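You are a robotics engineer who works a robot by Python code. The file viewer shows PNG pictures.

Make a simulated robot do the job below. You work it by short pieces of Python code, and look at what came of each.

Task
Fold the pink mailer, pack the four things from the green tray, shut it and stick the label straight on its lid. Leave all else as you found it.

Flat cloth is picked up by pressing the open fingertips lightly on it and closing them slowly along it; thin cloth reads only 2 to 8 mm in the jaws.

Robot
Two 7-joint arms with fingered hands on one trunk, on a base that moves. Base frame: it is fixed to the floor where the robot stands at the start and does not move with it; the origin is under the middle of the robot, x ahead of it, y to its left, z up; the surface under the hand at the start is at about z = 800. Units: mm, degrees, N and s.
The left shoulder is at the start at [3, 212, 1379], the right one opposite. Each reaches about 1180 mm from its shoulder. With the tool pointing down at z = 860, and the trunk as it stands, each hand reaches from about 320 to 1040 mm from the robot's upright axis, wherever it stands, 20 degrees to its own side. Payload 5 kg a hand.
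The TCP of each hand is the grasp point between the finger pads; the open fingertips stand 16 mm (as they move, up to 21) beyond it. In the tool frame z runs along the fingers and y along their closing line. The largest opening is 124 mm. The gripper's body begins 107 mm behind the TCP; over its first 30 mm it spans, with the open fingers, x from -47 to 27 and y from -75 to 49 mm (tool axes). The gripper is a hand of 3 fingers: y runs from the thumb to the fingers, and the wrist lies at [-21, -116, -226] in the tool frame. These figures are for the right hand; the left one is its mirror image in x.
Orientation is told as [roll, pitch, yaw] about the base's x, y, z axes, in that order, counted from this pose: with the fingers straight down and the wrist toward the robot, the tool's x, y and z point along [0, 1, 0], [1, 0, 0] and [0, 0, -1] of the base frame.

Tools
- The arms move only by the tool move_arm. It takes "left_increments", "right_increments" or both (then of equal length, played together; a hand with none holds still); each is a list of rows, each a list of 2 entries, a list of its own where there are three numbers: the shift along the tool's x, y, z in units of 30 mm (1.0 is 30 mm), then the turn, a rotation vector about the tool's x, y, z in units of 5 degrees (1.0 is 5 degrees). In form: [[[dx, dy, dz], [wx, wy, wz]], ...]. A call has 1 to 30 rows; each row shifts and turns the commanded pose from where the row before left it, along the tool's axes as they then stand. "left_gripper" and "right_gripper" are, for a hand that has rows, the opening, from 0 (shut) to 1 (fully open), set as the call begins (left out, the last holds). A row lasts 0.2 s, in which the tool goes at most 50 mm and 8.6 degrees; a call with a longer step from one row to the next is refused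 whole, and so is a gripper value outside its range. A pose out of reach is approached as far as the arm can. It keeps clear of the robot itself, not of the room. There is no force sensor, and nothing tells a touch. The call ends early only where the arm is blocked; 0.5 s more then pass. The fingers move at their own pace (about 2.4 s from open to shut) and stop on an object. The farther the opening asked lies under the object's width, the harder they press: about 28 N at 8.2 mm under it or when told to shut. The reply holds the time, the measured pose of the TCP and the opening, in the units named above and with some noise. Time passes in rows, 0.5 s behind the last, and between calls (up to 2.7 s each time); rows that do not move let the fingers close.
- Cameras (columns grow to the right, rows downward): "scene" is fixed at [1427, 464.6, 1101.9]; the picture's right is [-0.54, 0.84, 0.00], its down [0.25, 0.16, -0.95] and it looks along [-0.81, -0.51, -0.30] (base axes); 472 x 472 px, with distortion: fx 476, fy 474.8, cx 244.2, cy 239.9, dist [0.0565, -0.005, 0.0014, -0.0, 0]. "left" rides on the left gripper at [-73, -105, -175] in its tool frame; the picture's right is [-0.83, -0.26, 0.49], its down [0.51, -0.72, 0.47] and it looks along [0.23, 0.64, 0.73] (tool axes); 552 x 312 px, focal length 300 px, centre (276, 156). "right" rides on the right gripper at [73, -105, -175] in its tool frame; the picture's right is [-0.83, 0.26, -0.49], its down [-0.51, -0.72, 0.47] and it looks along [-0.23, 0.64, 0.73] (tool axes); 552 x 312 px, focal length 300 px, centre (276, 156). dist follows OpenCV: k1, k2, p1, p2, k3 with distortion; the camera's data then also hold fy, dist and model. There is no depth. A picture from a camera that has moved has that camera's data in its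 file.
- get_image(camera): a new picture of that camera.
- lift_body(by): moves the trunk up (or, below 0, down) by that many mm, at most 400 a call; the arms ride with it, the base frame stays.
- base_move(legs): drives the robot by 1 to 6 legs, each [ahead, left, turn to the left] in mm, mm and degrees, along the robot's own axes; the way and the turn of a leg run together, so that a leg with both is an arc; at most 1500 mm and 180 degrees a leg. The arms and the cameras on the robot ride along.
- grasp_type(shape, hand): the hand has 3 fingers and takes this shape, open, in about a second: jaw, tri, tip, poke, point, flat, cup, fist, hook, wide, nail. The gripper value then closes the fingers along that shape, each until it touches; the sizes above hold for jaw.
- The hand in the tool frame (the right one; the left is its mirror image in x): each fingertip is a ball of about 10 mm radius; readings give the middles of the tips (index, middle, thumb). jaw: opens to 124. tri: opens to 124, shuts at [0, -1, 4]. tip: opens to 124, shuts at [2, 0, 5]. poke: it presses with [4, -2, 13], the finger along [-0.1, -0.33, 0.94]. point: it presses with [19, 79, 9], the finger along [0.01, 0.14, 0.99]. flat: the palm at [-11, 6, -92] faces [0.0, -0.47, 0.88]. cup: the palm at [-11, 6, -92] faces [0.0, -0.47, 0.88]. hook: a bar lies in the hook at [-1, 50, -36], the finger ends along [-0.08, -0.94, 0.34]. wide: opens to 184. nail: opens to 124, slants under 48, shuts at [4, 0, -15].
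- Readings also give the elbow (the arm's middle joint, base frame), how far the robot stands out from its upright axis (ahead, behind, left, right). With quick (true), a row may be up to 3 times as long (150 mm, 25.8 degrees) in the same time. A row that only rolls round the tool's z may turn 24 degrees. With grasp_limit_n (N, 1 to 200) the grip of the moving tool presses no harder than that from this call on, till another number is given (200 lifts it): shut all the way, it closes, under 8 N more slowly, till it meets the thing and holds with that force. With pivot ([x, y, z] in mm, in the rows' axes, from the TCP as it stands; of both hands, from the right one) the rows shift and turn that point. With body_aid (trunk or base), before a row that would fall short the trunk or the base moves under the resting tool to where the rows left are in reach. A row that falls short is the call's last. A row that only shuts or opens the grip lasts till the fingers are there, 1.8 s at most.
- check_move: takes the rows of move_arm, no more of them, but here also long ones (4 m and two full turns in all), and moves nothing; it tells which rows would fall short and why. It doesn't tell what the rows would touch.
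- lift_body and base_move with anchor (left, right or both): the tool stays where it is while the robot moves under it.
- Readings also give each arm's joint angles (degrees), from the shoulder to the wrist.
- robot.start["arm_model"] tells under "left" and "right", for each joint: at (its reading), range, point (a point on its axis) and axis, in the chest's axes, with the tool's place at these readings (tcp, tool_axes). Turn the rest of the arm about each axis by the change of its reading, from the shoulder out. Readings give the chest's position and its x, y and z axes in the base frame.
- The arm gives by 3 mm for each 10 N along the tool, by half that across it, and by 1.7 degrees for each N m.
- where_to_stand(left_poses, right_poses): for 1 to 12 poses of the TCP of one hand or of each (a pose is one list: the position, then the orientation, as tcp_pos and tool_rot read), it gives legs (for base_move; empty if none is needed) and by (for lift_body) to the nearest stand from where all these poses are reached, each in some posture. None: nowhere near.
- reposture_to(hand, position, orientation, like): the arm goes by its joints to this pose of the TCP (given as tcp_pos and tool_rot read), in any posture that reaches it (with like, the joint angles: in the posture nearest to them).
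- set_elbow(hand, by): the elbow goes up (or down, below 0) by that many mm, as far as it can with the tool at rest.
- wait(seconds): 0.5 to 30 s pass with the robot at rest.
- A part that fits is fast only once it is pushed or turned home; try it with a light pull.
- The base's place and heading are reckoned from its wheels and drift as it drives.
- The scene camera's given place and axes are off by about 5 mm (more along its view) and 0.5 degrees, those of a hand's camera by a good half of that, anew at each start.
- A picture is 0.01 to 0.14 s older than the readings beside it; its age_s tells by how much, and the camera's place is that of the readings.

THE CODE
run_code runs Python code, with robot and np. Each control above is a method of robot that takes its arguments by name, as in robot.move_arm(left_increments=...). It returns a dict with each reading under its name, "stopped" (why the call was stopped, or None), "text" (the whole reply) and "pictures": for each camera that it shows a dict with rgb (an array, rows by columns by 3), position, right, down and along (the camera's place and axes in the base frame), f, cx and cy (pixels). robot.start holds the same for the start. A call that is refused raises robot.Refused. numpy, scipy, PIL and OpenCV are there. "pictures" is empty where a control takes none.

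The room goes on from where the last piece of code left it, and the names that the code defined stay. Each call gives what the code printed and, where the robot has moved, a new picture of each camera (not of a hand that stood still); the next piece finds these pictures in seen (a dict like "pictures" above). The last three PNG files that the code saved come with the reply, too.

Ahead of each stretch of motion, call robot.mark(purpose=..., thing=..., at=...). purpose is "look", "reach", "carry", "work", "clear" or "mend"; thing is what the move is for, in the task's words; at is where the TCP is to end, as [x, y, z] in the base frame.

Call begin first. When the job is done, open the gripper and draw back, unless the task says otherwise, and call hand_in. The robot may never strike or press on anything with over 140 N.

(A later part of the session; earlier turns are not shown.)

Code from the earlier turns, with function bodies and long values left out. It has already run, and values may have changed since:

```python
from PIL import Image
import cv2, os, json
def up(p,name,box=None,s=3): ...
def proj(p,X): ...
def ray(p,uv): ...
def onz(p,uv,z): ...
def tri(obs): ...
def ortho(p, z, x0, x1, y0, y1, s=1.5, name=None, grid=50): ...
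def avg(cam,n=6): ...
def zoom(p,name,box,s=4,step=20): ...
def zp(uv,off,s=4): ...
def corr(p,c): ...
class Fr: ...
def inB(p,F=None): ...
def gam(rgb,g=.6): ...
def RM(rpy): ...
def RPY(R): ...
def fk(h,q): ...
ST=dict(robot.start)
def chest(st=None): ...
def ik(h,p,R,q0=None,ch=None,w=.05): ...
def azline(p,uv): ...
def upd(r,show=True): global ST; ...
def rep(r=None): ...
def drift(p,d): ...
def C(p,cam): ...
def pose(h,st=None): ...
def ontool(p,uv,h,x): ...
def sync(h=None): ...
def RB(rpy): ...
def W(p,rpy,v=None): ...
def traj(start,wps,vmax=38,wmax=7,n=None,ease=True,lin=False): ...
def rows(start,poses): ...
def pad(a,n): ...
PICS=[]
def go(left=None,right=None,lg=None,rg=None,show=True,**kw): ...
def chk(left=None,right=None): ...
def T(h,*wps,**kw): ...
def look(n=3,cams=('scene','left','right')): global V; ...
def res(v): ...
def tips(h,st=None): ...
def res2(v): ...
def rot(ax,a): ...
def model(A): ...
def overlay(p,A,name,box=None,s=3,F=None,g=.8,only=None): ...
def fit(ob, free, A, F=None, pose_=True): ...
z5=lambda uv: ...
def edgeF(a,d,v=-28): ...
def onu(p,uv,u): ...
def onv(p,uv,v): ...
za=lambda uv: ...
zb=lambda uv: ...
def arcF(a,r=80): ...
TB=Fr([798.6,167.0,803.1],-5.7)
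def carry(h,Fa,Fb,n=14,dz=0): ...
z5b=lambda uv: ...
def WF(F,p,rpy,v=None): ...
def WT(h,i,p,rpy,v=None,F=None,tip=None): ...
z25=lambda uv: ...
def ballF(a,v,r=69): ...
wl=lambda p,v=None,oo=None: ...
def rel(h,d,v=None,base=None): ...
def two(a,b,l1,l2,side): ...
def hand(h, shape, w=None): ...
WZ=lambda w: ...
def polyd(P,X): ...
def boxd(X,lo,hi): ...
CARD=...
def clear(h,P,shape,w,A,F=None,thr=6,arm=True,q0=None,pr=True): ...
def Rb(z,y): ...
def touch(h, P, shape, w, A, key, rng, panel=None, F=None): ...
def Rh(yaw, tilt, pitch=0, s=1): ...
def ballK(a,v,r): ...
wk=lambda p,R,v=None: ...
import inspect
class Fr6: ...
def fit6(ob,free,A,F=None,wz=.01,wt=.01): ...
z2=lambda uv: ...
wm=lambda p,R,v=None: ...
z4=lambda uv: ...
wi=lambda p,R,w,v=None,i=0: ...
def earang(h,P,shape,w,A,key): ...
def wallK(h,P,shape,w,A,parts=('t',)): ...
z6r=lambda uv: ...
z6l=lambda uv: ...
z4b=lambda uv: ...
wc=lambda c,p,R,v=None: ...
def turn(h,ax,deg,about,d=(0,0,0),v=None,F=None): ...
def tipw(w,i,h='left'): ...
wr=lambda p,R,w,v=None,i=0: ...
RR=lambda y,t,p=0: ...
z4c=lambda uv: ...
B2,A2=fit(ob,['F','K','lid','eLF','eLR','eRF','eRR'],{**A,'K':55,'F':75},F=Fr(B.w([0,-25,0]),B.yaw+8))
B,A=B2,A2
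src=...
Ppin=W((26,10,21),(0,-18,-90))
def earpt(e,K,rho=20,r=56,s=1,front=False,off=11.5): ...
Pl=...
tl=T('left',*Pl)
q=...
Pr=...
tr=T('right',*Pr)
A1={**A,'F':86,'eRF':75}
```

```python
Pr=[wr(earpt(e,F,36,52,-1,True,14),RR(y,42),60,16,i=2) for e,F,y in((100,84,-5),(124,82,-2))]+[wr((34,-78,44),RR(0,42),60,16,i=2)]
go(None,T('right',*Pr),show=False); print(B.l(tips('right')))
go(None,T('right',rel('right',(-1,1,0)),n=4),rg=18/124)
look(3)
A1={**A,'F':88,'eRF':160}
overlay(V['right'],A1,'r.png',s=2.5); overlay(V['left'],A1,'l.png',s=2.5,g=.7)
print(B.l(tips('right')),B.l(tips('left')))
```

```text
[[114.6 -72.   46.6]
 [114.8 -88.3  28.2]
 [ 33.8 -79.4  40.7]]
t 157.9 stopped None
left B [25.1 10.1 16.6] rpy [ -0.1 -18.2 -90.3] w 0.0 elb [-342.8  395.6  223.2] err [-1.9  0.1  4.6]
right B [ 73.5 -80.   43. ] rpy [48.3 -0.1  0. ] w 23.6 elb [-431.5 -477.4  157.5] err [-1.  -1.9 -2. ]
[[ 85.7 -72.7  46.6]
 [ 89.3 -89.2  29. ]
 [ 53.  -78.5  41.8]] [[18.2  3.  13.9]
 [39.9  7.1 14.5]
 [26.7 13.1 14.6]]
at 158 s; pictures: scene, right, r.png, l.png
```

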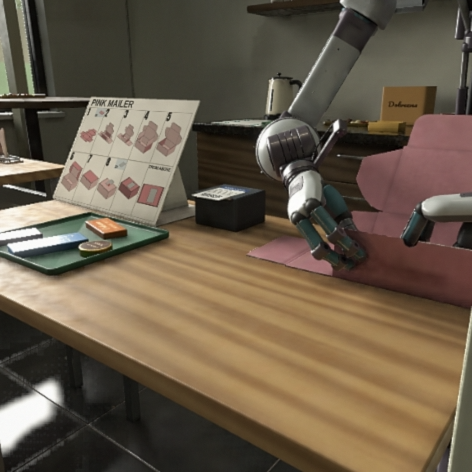

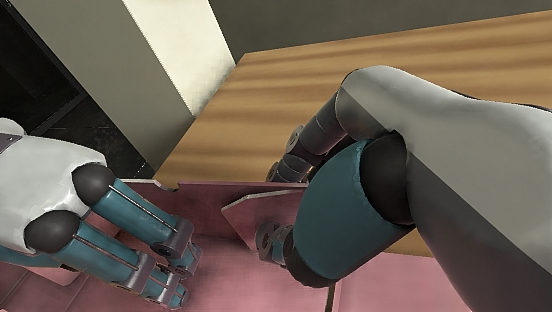

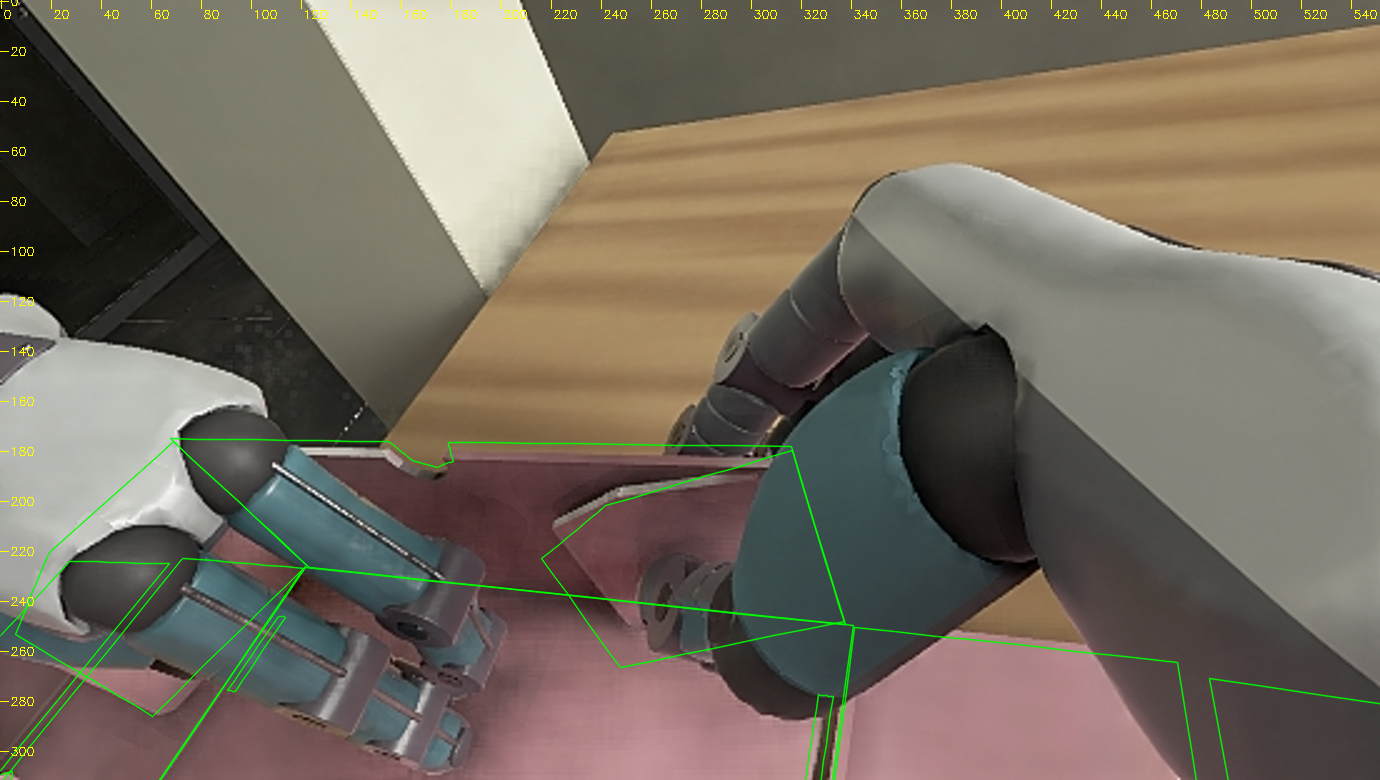

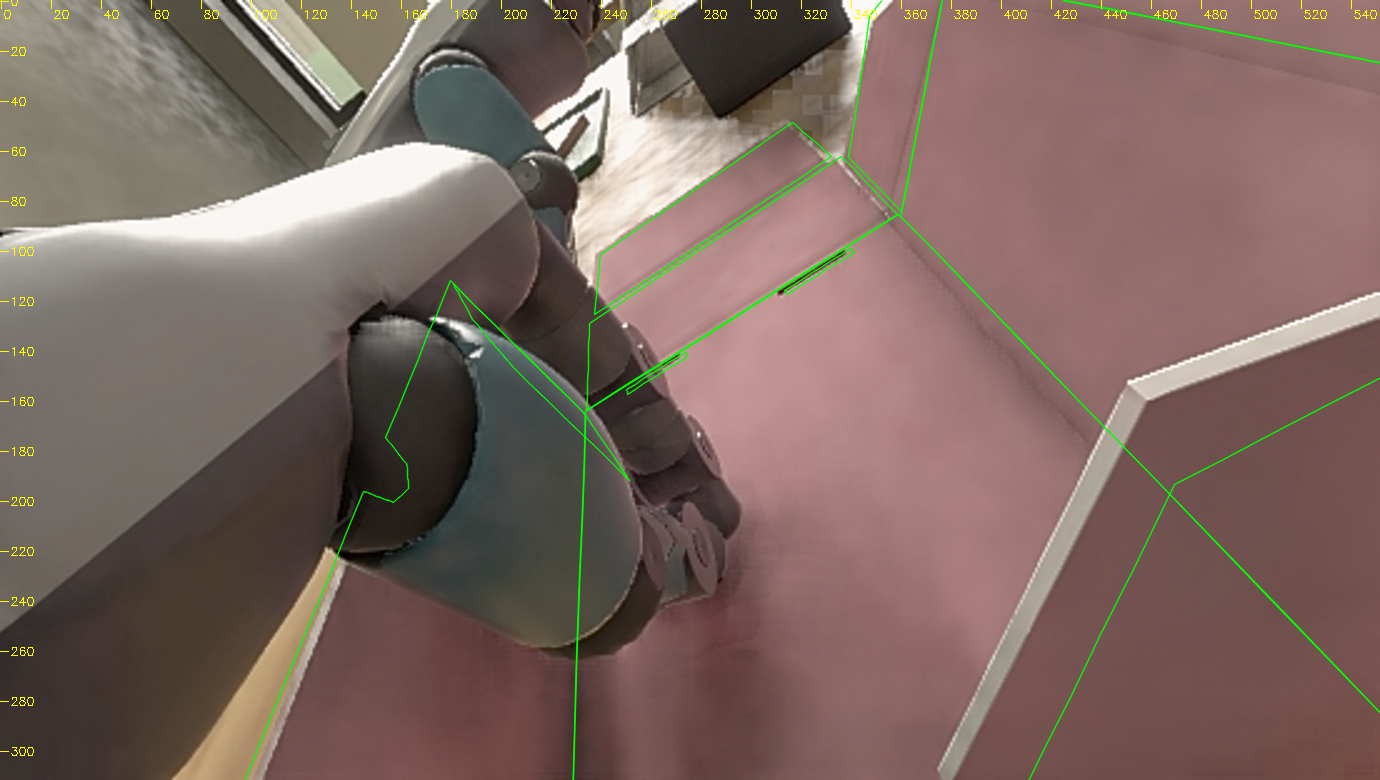

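```python
A.update(eRF=90,F=77)
Pr=[wr((30,-100,42),RR(0,42),45,18,i=2),wr((18,-146,44),RR(4,40),60,26,i=2),wr((20,-196,36),RR(12,36,-4),60,40,i=1),wr((-70,-216,32),RR(20,30,-10),60,40,i=1),wr((-126,-210,27),RR(24,26,-14),60,30,i=1),wr((-128,-170,24),RR(24,25,-14),60,20,i=1)]
tr=T('right',*Pr); q=None
for k,P in enumerate(tr):
    print(k,B.l(P[0]).round(),end=' '); q=clear('right',P,'jaw',min(60,22+10*k),{**A,'eRF':(160,140,115,95,90)[min(k,4)]},thr=10,q0=q)
path=[((-98,-170,23),RR(24,24,-15))]+[(earpt(e,67,rho=20,r=59,s=-1),RR(y,24,pt)) for e,y,pt in((25,24,-17),(48,22,-18),(70,18,-18))]+[((-35,-130,40),RR(14,23,-17)),((-34,-110,41),RR(10,22,-14)),((-33,-95,39),RR(6,21,-9)),((-29,-83,35),RR(2,20,-3))]
for p,R in path:
    P=wr(p,R,60,i=1); AA={**A,'K':66}; t=[a for a in range(-10,180,2) if touch('right',P,'jaw',60,AA,'eRR',[a])]; print(np.round(p),t[-1:],B.l(P[0]+P[1]@tipw(60,2,'right')).round(),end=' ')
    q=clear('right',P,'jaw',60,{**AA,'eRR':t[-1]+2 if t else 0},thr=10,q0=q)
chk(None,tr)
```

```text
0 [ 70. -85.  44.] F:i2 3,i3 -9,m2 7,m3 -5 | eRF:i3 4,m2 10,m3 2    q [18, 28, -29, 101, 47, -41, 41] e 0.0 elbTB [-540, -373, 158]
1 [  64. -102.   43.] F:i2 1,i3 -10,m2 7,m3 -6 | eRF:i2 5,i3 4,m2 7,m3 -4    q [17, 30, -28, 102, 49, -40, 41] e 0.0 elbTB [-547, -388, 163]
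2 [  62. -127.   44.] F:i3 -5 | eRF:i3 -5    q [15, 31, -26, 103, 50, -39, 41] e 0.0 elbTB [-560, -402, 167]
3 [  59. -151.   45.]     q [13, 33, -24, 103, 51, -37, 41] e 0.0 elbTB [-574, -415, 171]
4 [  30. -168.   47.]     q [6, 33, -20, 108, 48, -33, 43] e 0.0 elbTB [-622, -423, 167]
5 [ -14. -181.   48.]     q [-3, 32, -15, 113, 44, -29, 45] e 0.0 elbTB [-686, -424, 164]
6 [ -53. -190.   46.] eRR:t2 3,t3 -1    q [-11, 31, -13, 116, 44, -22, 44] e 0.0 elbTB [-741, -425, 171]
7 [ -92. -197.   43.] eRR:t3 10    q [-18, 31, -12, 117, 44, -13, 43] e 0.0 elbTB [-788, -428, 184]
8 [-127. -198.   39.]     q [-23, 31, -12, 118, 44, -4, 42] e 0.0 elbTB [-822, -434, 199]
9 [-159. -193.   35.] eRR:i3 6    q [-26, 32, -15, 117, 43, 5, 42] e 0.0 elbTB [-844, -439, 212]
10 [-164. -184.   32.] eRR:i3 5    q [-26, 31, -16, 116, 42, 8, 42] e 0.0 elbTB [-846, -434, 210]
11 [-165. -164.   31.] eRR:i2 -0,i3 2    q [-26, 29, -17, 116, 41, 8, 41] e 0.0 elbTB [-850, -417, 200]
12 [-166. -151.   31.] eRR:i2 -5,i3 -3,m2 7,m3 9    q [-25, 28, -18, 116, 41, 7, 40] e 0.0 elbTB [-852, -406, 194]
[ -98 -170   23] [16] [-172. -133.   19.] eRR:i2 1,i3 3 | table:t3 10    q [-21, 29, -20, 113, 41, 9, 42] e 0.0 elbTB [-821, -409, 183]
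[ -72. -173.   24.] [36] [-146. -136.   17.] eRR:i2 6,i3 2 | table:t3 8    q [-17, 29, -21, 111, 41, 10, 43] e 0.0 elbTB [-794, -412, 175]
[ -53. -163.   33.] [58] [-127. -128.   24.] eRR:i3 0    q [-14, 30, -23, 110, 41, 10, 44] e 0.0 elbTB [-769, -416, 171]
[ -38. -145.   39.] [80] [-115. -116.   29.] K:t3 8 | eRR:i3 1,t3 8    q [-10, 33, -26, 109, 41, 8, 45] e 0.0 elbTB [-736, -429, 173]
[ -35 -130   40] [94] [-114. -106.   32.] K:t3 6 | eRR:i3 0,m3 9,t3 8    q [-6, 36, -30, 109, 42, 7, 47] e 0.0 elbTB [-704, -449, 181]
[ -34 -110   41] [112] [-114.  -92.   37.] K:t2 9,t3 5 | eRR:i3 1,m3 7,t2 9    q [-2, 39, -34, 109, 43, 5, 50] e 0.0 elbTB [-675, -461, 189]
[-33 -95  39] [122] [-115.  -83.   41.] K:t2 5,t3 3 | eRR:i3 0,m3 4,t2 6,t3 7    q [3, 42, -39, 110, 47, 1, 53] e 0.0 elbTB [-640, -476, 202]
[-29 -83  35] [178] [-111.  -77.   46.] K:t2 -3,t3 -2 | lid:t2 6,t3 8 | eRR:t2 -3,t3 -2 | wR:t1 3,t2 6    q [11, 45, -47, 109, 52, -1, 57] e 0.0 elbTB [-592, -493, 224]
every row is in reach
right fingertips at the last pose, as now bent (base frame): [[508.0, 174.0, 842.0], [511.0, 164.0, 819.0], [484.0, 181.0, 830.0]]
at 158 s; pictures: scene
```

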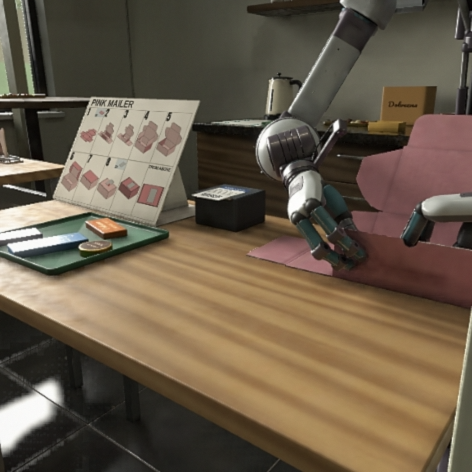

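```python
Pr=[W((74,-90,44),RR(0,42),8),W((71,-118,45),RR(0,42),16),W((62,-160,46),RR(0,40),26),W((10,-206,46),RR(0,36,-4),40),W((-80,-214,42),RR(6,30,-10),40),wr((-138,-212,28),RR(20,26,-14),60,30,i=1),wr((-134,-170,24),RR(24,25,-14),60,20,i=1)]
tr=T('right',*Pr); q=None
for k,P in enumerate(tr):
    print(k,B.l(P[0]).round(),end=' '); q=clear('right',P,'jaw',min(60,22+10*k),{**A,'F':(92,88,82,77)[min(k,3)],'eRF':(160,150,135,115,95,90)[min(k,5)]},thr=10,q0=q)
robot.mark(purpose='reach',thing='right rear ear of the pink mailer',at=tr[-1][0].tolist())
go(T('left',rel('left',(0,0,-4)),n=2),tr,rg=60/124)
look(3)
overlay(V['right'],A,'r.png',s=2.5); overlay(V['left'],A,'l.png',s=2.5,g=.7); overlay(V['scene'],A,'s.png',box=(200,60,472,320),s=4)
print(B.l(tips('right')),B.l(tips('left')),ST['right_joint angles'],TB.l(ST['right_elbow']))
```

```text
0 [ 74. -81.  44.] F:i3 8,m3 7 | eRF:t2 9,t3 -2    q [18, 27, -29, 100, 47, -41, 41] e 0.0 elbTB [-536, -368, 157]
1 [ 74. -89.  44.] F:i3 9,m3 10 | eRF:t3 2    q [18, 28, -29, 100, 48, -41, 41] e 0.0 elbTB [-537, -375, 160]
2 [  73. -103.   44.] F:i3 8 | eRF:t3 7    q [18, 29, -28, 101, 49, -40, 40] e 0.0 elbTB [-539, -385, 165]
3 [  71. -120.   45.] F:i3 6 | eRF:i3 6    q [17, 31, -28, 101, 52, -40, 39] e 0.0 elbTB [-543, -399, 171]
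4 [  66. -145.   46.]     q [16, 34, -27, 101, 57, -38, 36] e 0.0 elbTB [-550, -419, 180]
5 [  56. -171.   46.]     q [14, 37, -26, 101, 63, -35, 32] e 0.0 elbTB [-565, -442, 190]
6 [  24. -201.   46.]     q [9, 41, -23, 104, 72, -30, 24] e 0.0 elbTB [-599, -472, 205]
7 [ -12. -209.   46.] printer:wrist 7    q [2, 42, -21, 107, 77, -24, 19] e 0.0 elbTB [-639, -487, 212]
8 [ -52. -213.   44.] eRR:t3 10 | printer:flange -1,wrist 3    q [-5, 43, -18, 110, 84, -18, 10] e 0.1 elbTB [-686, -494, 216]
9 [ -88. -214.   42.]     q [-13, 38, -13, 112, 93, -17, -3] e 0.1 elbTB [-745, -473, 205]
10 [-126. -211.   39.]     q [-21, 32, -8, 115, 98, -16, -12] e 0.1 elbTB [-806, -441, 198]
11 [-159. -205.   37.]     q [-27, 24, -3, 117, 103, -18, -23] e 0.1 elbTB [-867, -388, 191]
12 [-176. -197.   35.]     q [-30, 16, 0, 117, 107, -20, -31] e 0.0 elbTB [-906, -331, 185]
13 [-177. -184.   33.]     q [-30, 13, 0, 117, 107, -20, -33] e 0.0 elbTB [-914, -305, 181]
14 [-174. -163.   31.] eRR:i2 7,i3 9    q [-30, 10, -2, 117, 106, -18, -34] e 0.0 elbTB [-918, -283, 177]
15 [-172. -151.   31.] eRR:i2 1,i3 3    q [-30, 9, -3, 117, 105, -17, -35] e 0.0 elbTB [-918, -271, 174]
t 162.1 stopped None
left B [26.6 11.4 14.6] rpy [ -0.1 -18.2 -90.3] w 0.0 elb [-342.1  394.5  226.4] err [-0.4  1.4  6.6]
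right B [-173.4 -152.8   31.1] rpy [ 70.9 -12.6 -24.6] w 59.9 elb [-796.9 -367.9  174.6] err [-1.9 -2.   0.4]
[[-136.  -161.8   45.5]
 [-136.  -170.6   23.8]
 [-208.4 -133.1   20.7]] [[17.5  2.6 11.3]
 [41.4  8.5 12.5]
 [26.6 13.1 12.9]] [-29.7, 10.8, -4.2, 116.3, 109.3, -15.7, -37.1] [-912.1 -287.   174.6]
at 162 s; pictures: scene, right, r.png, l.png, s.png
```

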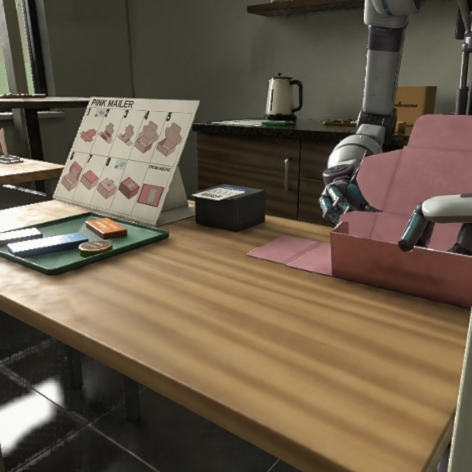

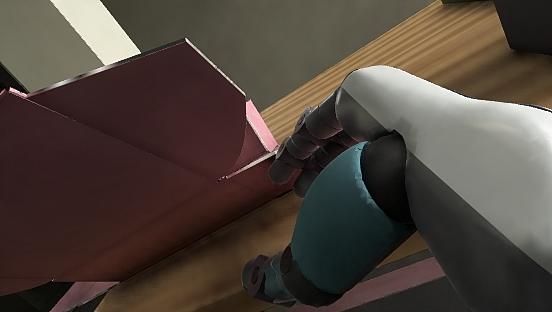

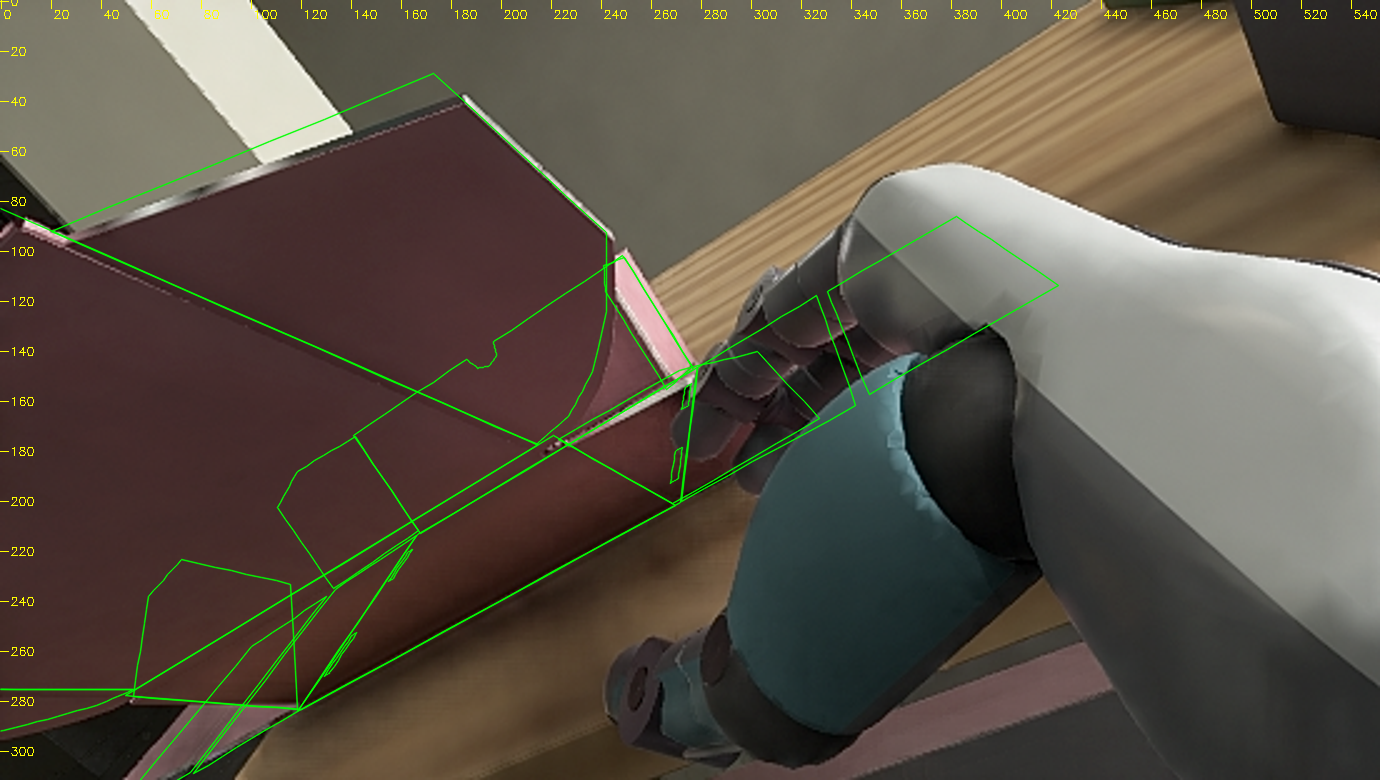

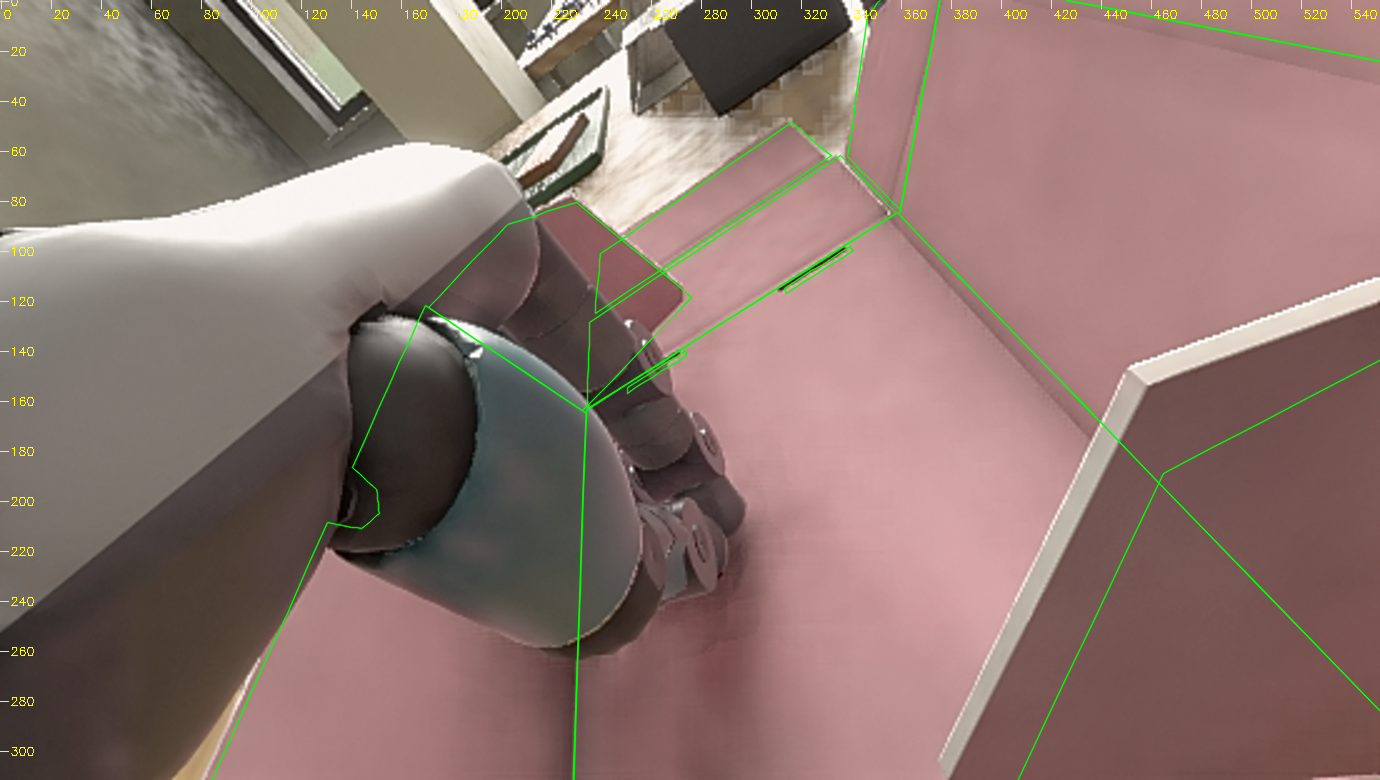

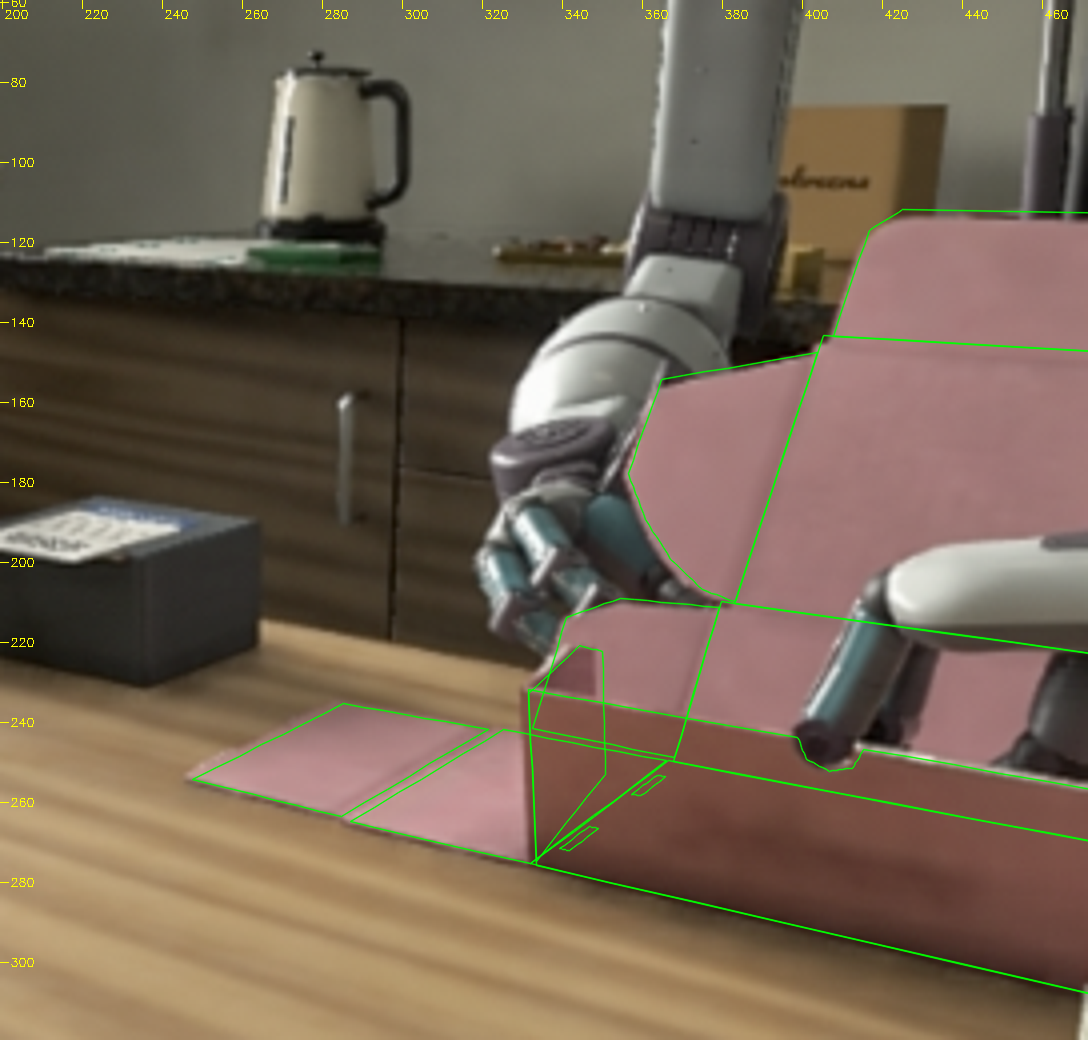

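```python
s0=robot.start['pictures']['scene']['rgb'].astype(float); s1=V['scene']['rgb'].astype(float)
Image.fromarray(np.clip(np.concatenate([s0[170:245,180:280],s1[170:245,180:280],128+3*(s1-s0)[170:245,180:280]],1),0,255).astype(np.uint8)).resize((1500,375),Image.BICUBIC).save('d.png')
def env(h,tr,shape,w,q0=None,pr=True,thr=12):
    # least clearance of hand and arm to the surroundings along a path
    q=q0; best={}
    for k,P in enumerate(tr):
        ww=w(k) if callable(w) else w
        nm,c,r=hand(h,shape,ww); X=c@P[1].T+P[0]; nm=list(nm); q,e,pts=ik(h,P[0],P[1],q)
        X=np.r_[X,np.linspace(pts[3],pts[5],14),np.linspace(pts[1],pts[3],10)]; r=np.r_[r,np.linspace(62,50,14),[60]*10]; nm+=['forearm']*14+['upper']*10; Z=TB.l(X)
        big=np.array([n[0] not in 'imt' for n in nm])
        D={'table':np.where(big,boxd(Z,[-324,-1100,-36],[297,282,-2.5]),999),'pillar':boxd(Z,[120,311,-800],[304,492,1500]),'printer':boxd(Z,[-268,-370,-3],[-152,-252,72]),'label':boxd(Z,[-215,-350,69],[-112,-258,76]),'tray':boxd(Z,[-45,-610,-3],[228,-320,14]),'card':np.min([polyd(Pn,Z) for Pn in CARD],0)}
        for kk,d in D.items():
            d=d-r; i=int(d.argmin())
            if d[i]<best.get(kk,(99,))[0]: best[kk]=(round(float(d[i])),nm[i],k)
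        if e>3: best['ik']=(-round(e),'',k)
    if pr: print(h,{k:v for k,v in best.items() if v[0]<40},'q',np.round(q).astype(int).tolist())
    return best
def safe(h,tr,shape,w,lim=5,skip=()):
    b=env(h,tr,shape,w); assert all(v[0]>=lim for k,v in b.items() if k not in skip),b
path=[((-98,-170,23),RR(24,24,-15))]+[(earpt(e,67,rho=20,r=60,s=-1),RR(y,24,pt)) for e,y,pt in((25,24,-17),(48,22,-18),(70,18,-18))]
Pe=[wr(p,R,60,17,i=1) for p,R in path]; tr=T('right',*Pe); safe('right',tr,'jaw',60)
robot.mark(purpose='work',thing='right rear ear of the pink mailer',at=tr[-1][0].tolist())
go(None,tr)
look(3)
A1={**A,'K':66,'eRR':80}
overlay(V['right'],A1,'r.png',s=2.5); overlay(V['left'],A1,'l.png',s=2.5,g=.7)
print(B.l(tips('right')),ST['right_joint angles'],TB.l(ST['right_elbow']))
```

```text
right {'table': (17, 'palm', 4)} q [-16, 16, -9, 110, 107, -16, -32]
t 164.1 stopped None
left B [26.8 11.5 14.4] rpy [  0.  -18.2 -90.3] w 0.0 elb [-342.8  394.8  223.2] err [-0.2  1.5  6.4]
right B [ -78.  -133.1   40.5] rpy [ 71.8 -17.1 -19. ] w 60.5 elb [-691.1 -399.6  136.6] err [-0.8 -2.4 -1.9]
[[ -40.6 -138.4   59.6]
 [ -38.6 -147.1   36.4]
 [-113.9 -117.2   27. ]] [-15.7, 15.8, -9.2, 109.1, 108.5, -16.1, -33.5] [-804.1 -310.5  136.6]
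at 164 s; pictures: scene, right, d.png, r.png, l.png
```

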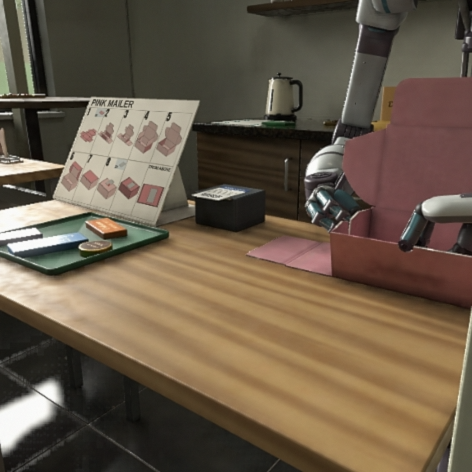

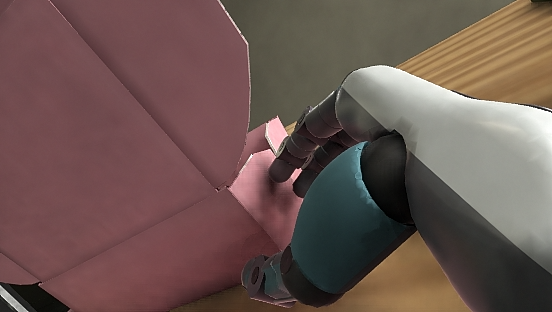

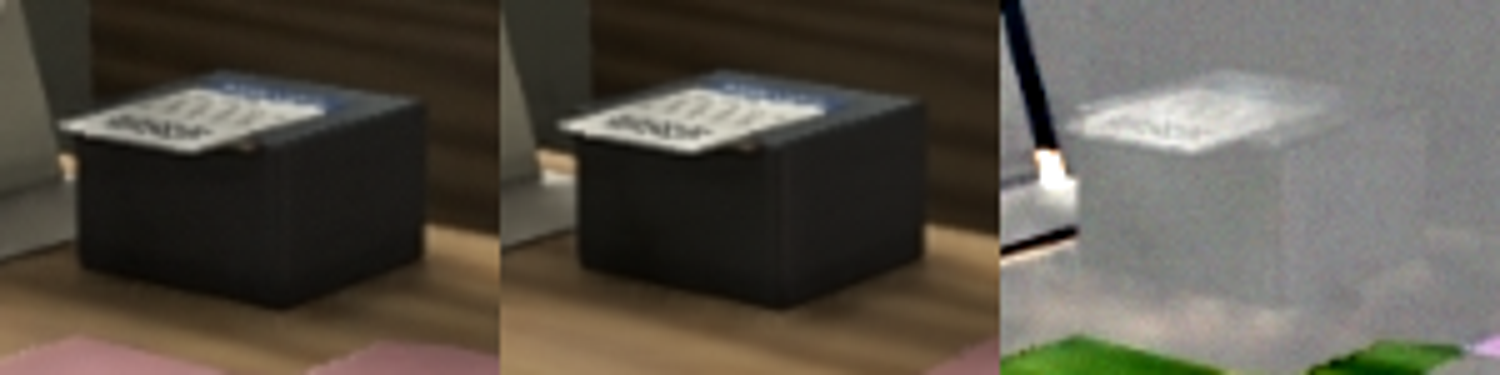

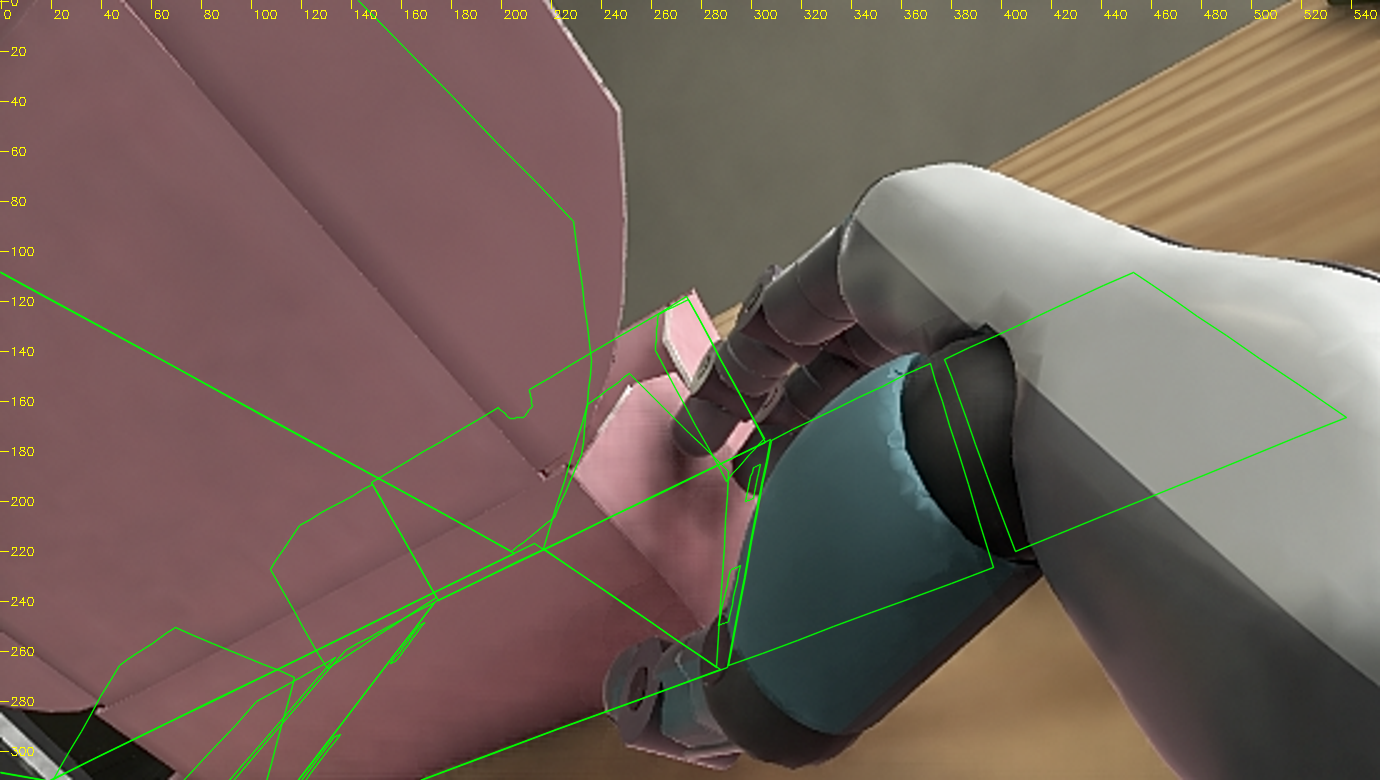

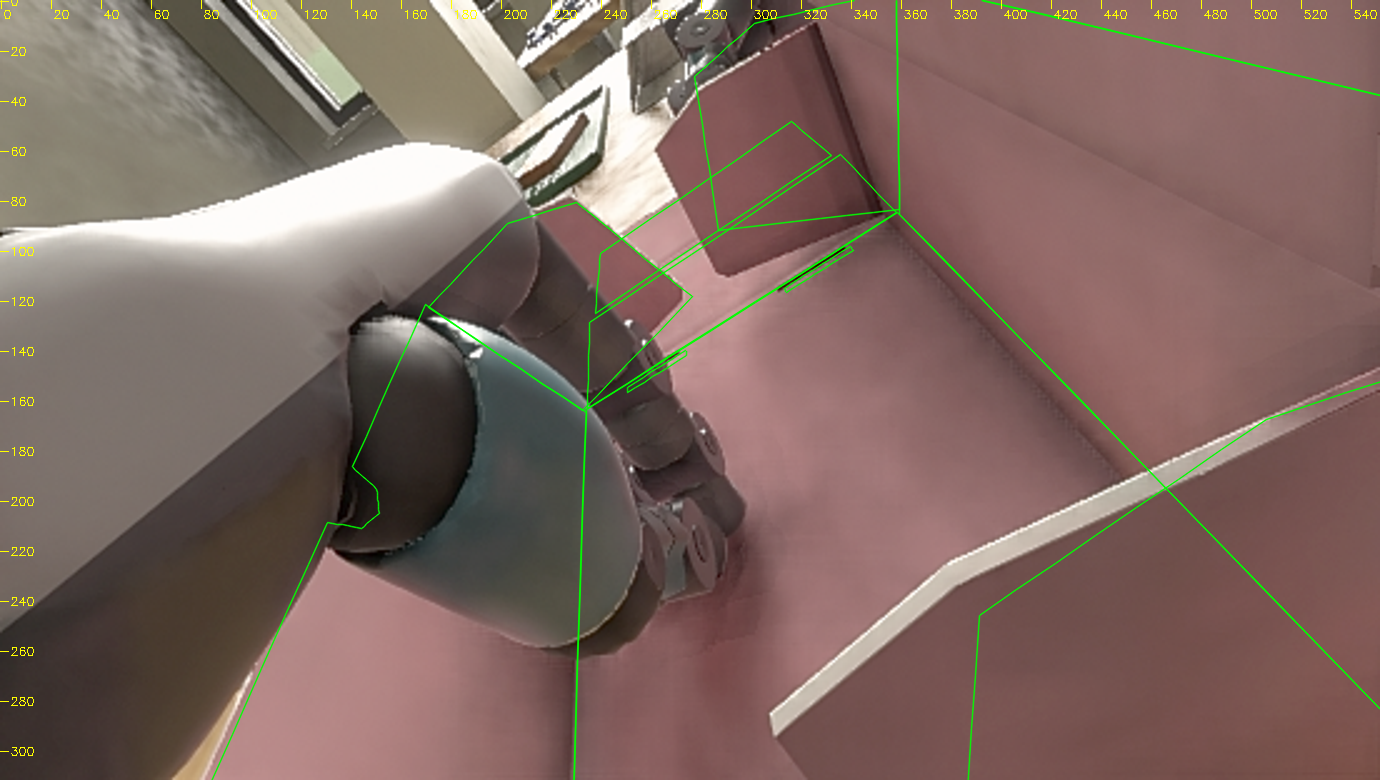

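```python
s1=V['scene']['rgb'].astype(float)
Image.fromarray(np.clip(np.concatenate([s0[85:240,40:215],s1[85:240,40:215],128+2*(s1-s0)[85:240,40:215]],1),0,255).astype(np.uint8)).resize((1575,465),Image.BICUBIC).save('d.png')
g=lambda a:cv2.GaussianBlur(np.asarray(a,np.float32).mean(2),(0,0),.8)
tm=g(s0)[100:200,95:175]
for i,P in enumerate(PICS):
    if P and 'scene' in P:
        r=cv2.matchTemplate(g(P['scene']['rgb'])[85:215,80:190],tm,cv2.TM_CCOEFF_NORMED); y,x=np.unravel_index(r.argmax(),r.shape); print(i,(x-15,y-15),round(float(r.max()),2),end='; ')
r=cv2.matchTemplate(g(s1)[85:215,80:190],tm,cv2.TM_CCOEFF_NORMED); y,x=np.unravel_index(r.argmax(),r.shape); print('now',x-15,y-15,r.max(),len(PICS))
print(CARD)
```

```text
now -4 0 0.68554837 55
[array([[ -90., -412.,    0.],
       [-245., -412.,  265.],
       [-250., -850.,  265.],
       [ -95., -850.,    0.]]), array([[-400., -412.,    0.],
       [-245., -412.,  265.],
       [-250., -850.,  265.],
       [-405., -850.,    0.]]), array([[ -90., -412.,    0.],
       [-245., -412.,  265.],
       [-400., -412.,    0.]])]
at 164 s; pictures: d.png
```

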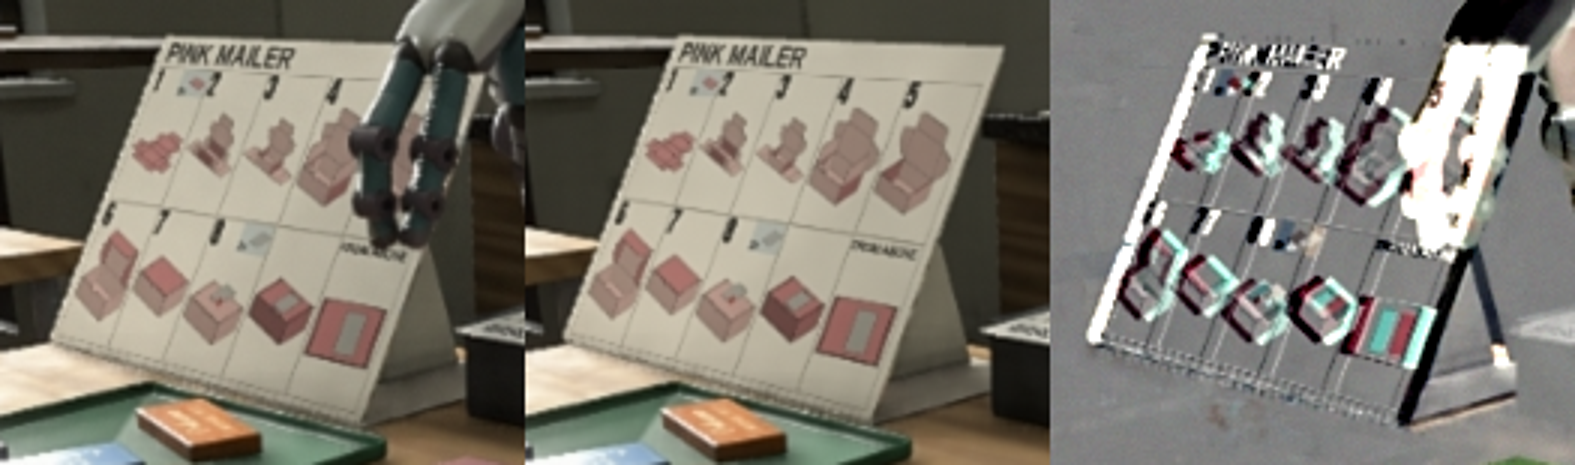

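```python
path=[((-32,-130,38),RR(14,23,-15)),((-31,-110,39),RR(10,22,-12)),((-31,-95,38),RR(6,21,-8)),((-30,-83,35),RR(2,20,-3))]
Pe=[wr(p,R,60,16,i=1) for p,R in path]; tr=T('right',*Pe); safe('right',tr,'jaw',60)
go(None,tr,show=False); print(B.l(tips('right')))
go(None,T('right',rel('right',(1,0,0)),n=4),rg=20/124)
look(3)
A1={**A,'K':88,'eRR':162}
overlay(V['right'],A1,'r.png',s=2.5); overlay(V['left'],A1,'l.png',s=2.5,g=.7); overlay(V['scene'],A1,'s.png',box=(200,60,472,320),s=4)
print(B.l(tips('right')),ST['right_joint angles'],TB.l(ST['right_elbow']))
```

```text
right {'table': (20, 'wrist', 0), 'printer': (36, 'wrist', 4)} q [14, 47, -51, 109, 117, 2, -6]
[[ -31.8  -75.    56.9]
 [ -30.8  -83.6   34.7]
 [-112.6  -76.5   44.5]]
t 167.5 stopped None
left B [28.2  9.3 13.7] rpy [  0.2 -18.4 -90.1] w 0.0 elb [-340.5  395.3  224. ] err [ 1.2 -0.7  5.7]
right B [-70.8 -80.4  46.9] rpy [70.3 -3.2 -2.1] w 27.5 elb [-481.9 -605.2  235.1] err [-1.5 -0.8 -1.8]
[[-57.6 -74.9  55.4]
 [-50.9 -84.   33.5]
 [-81.8 -80.4  48.4]] [12.8, 46.6, -50.1, 108.5, 104.3, 1.2, 5.6] [-579.9 -499.5  235.1]
at 167 s; pictures: scene, right, r.png, l.png, s.png
```

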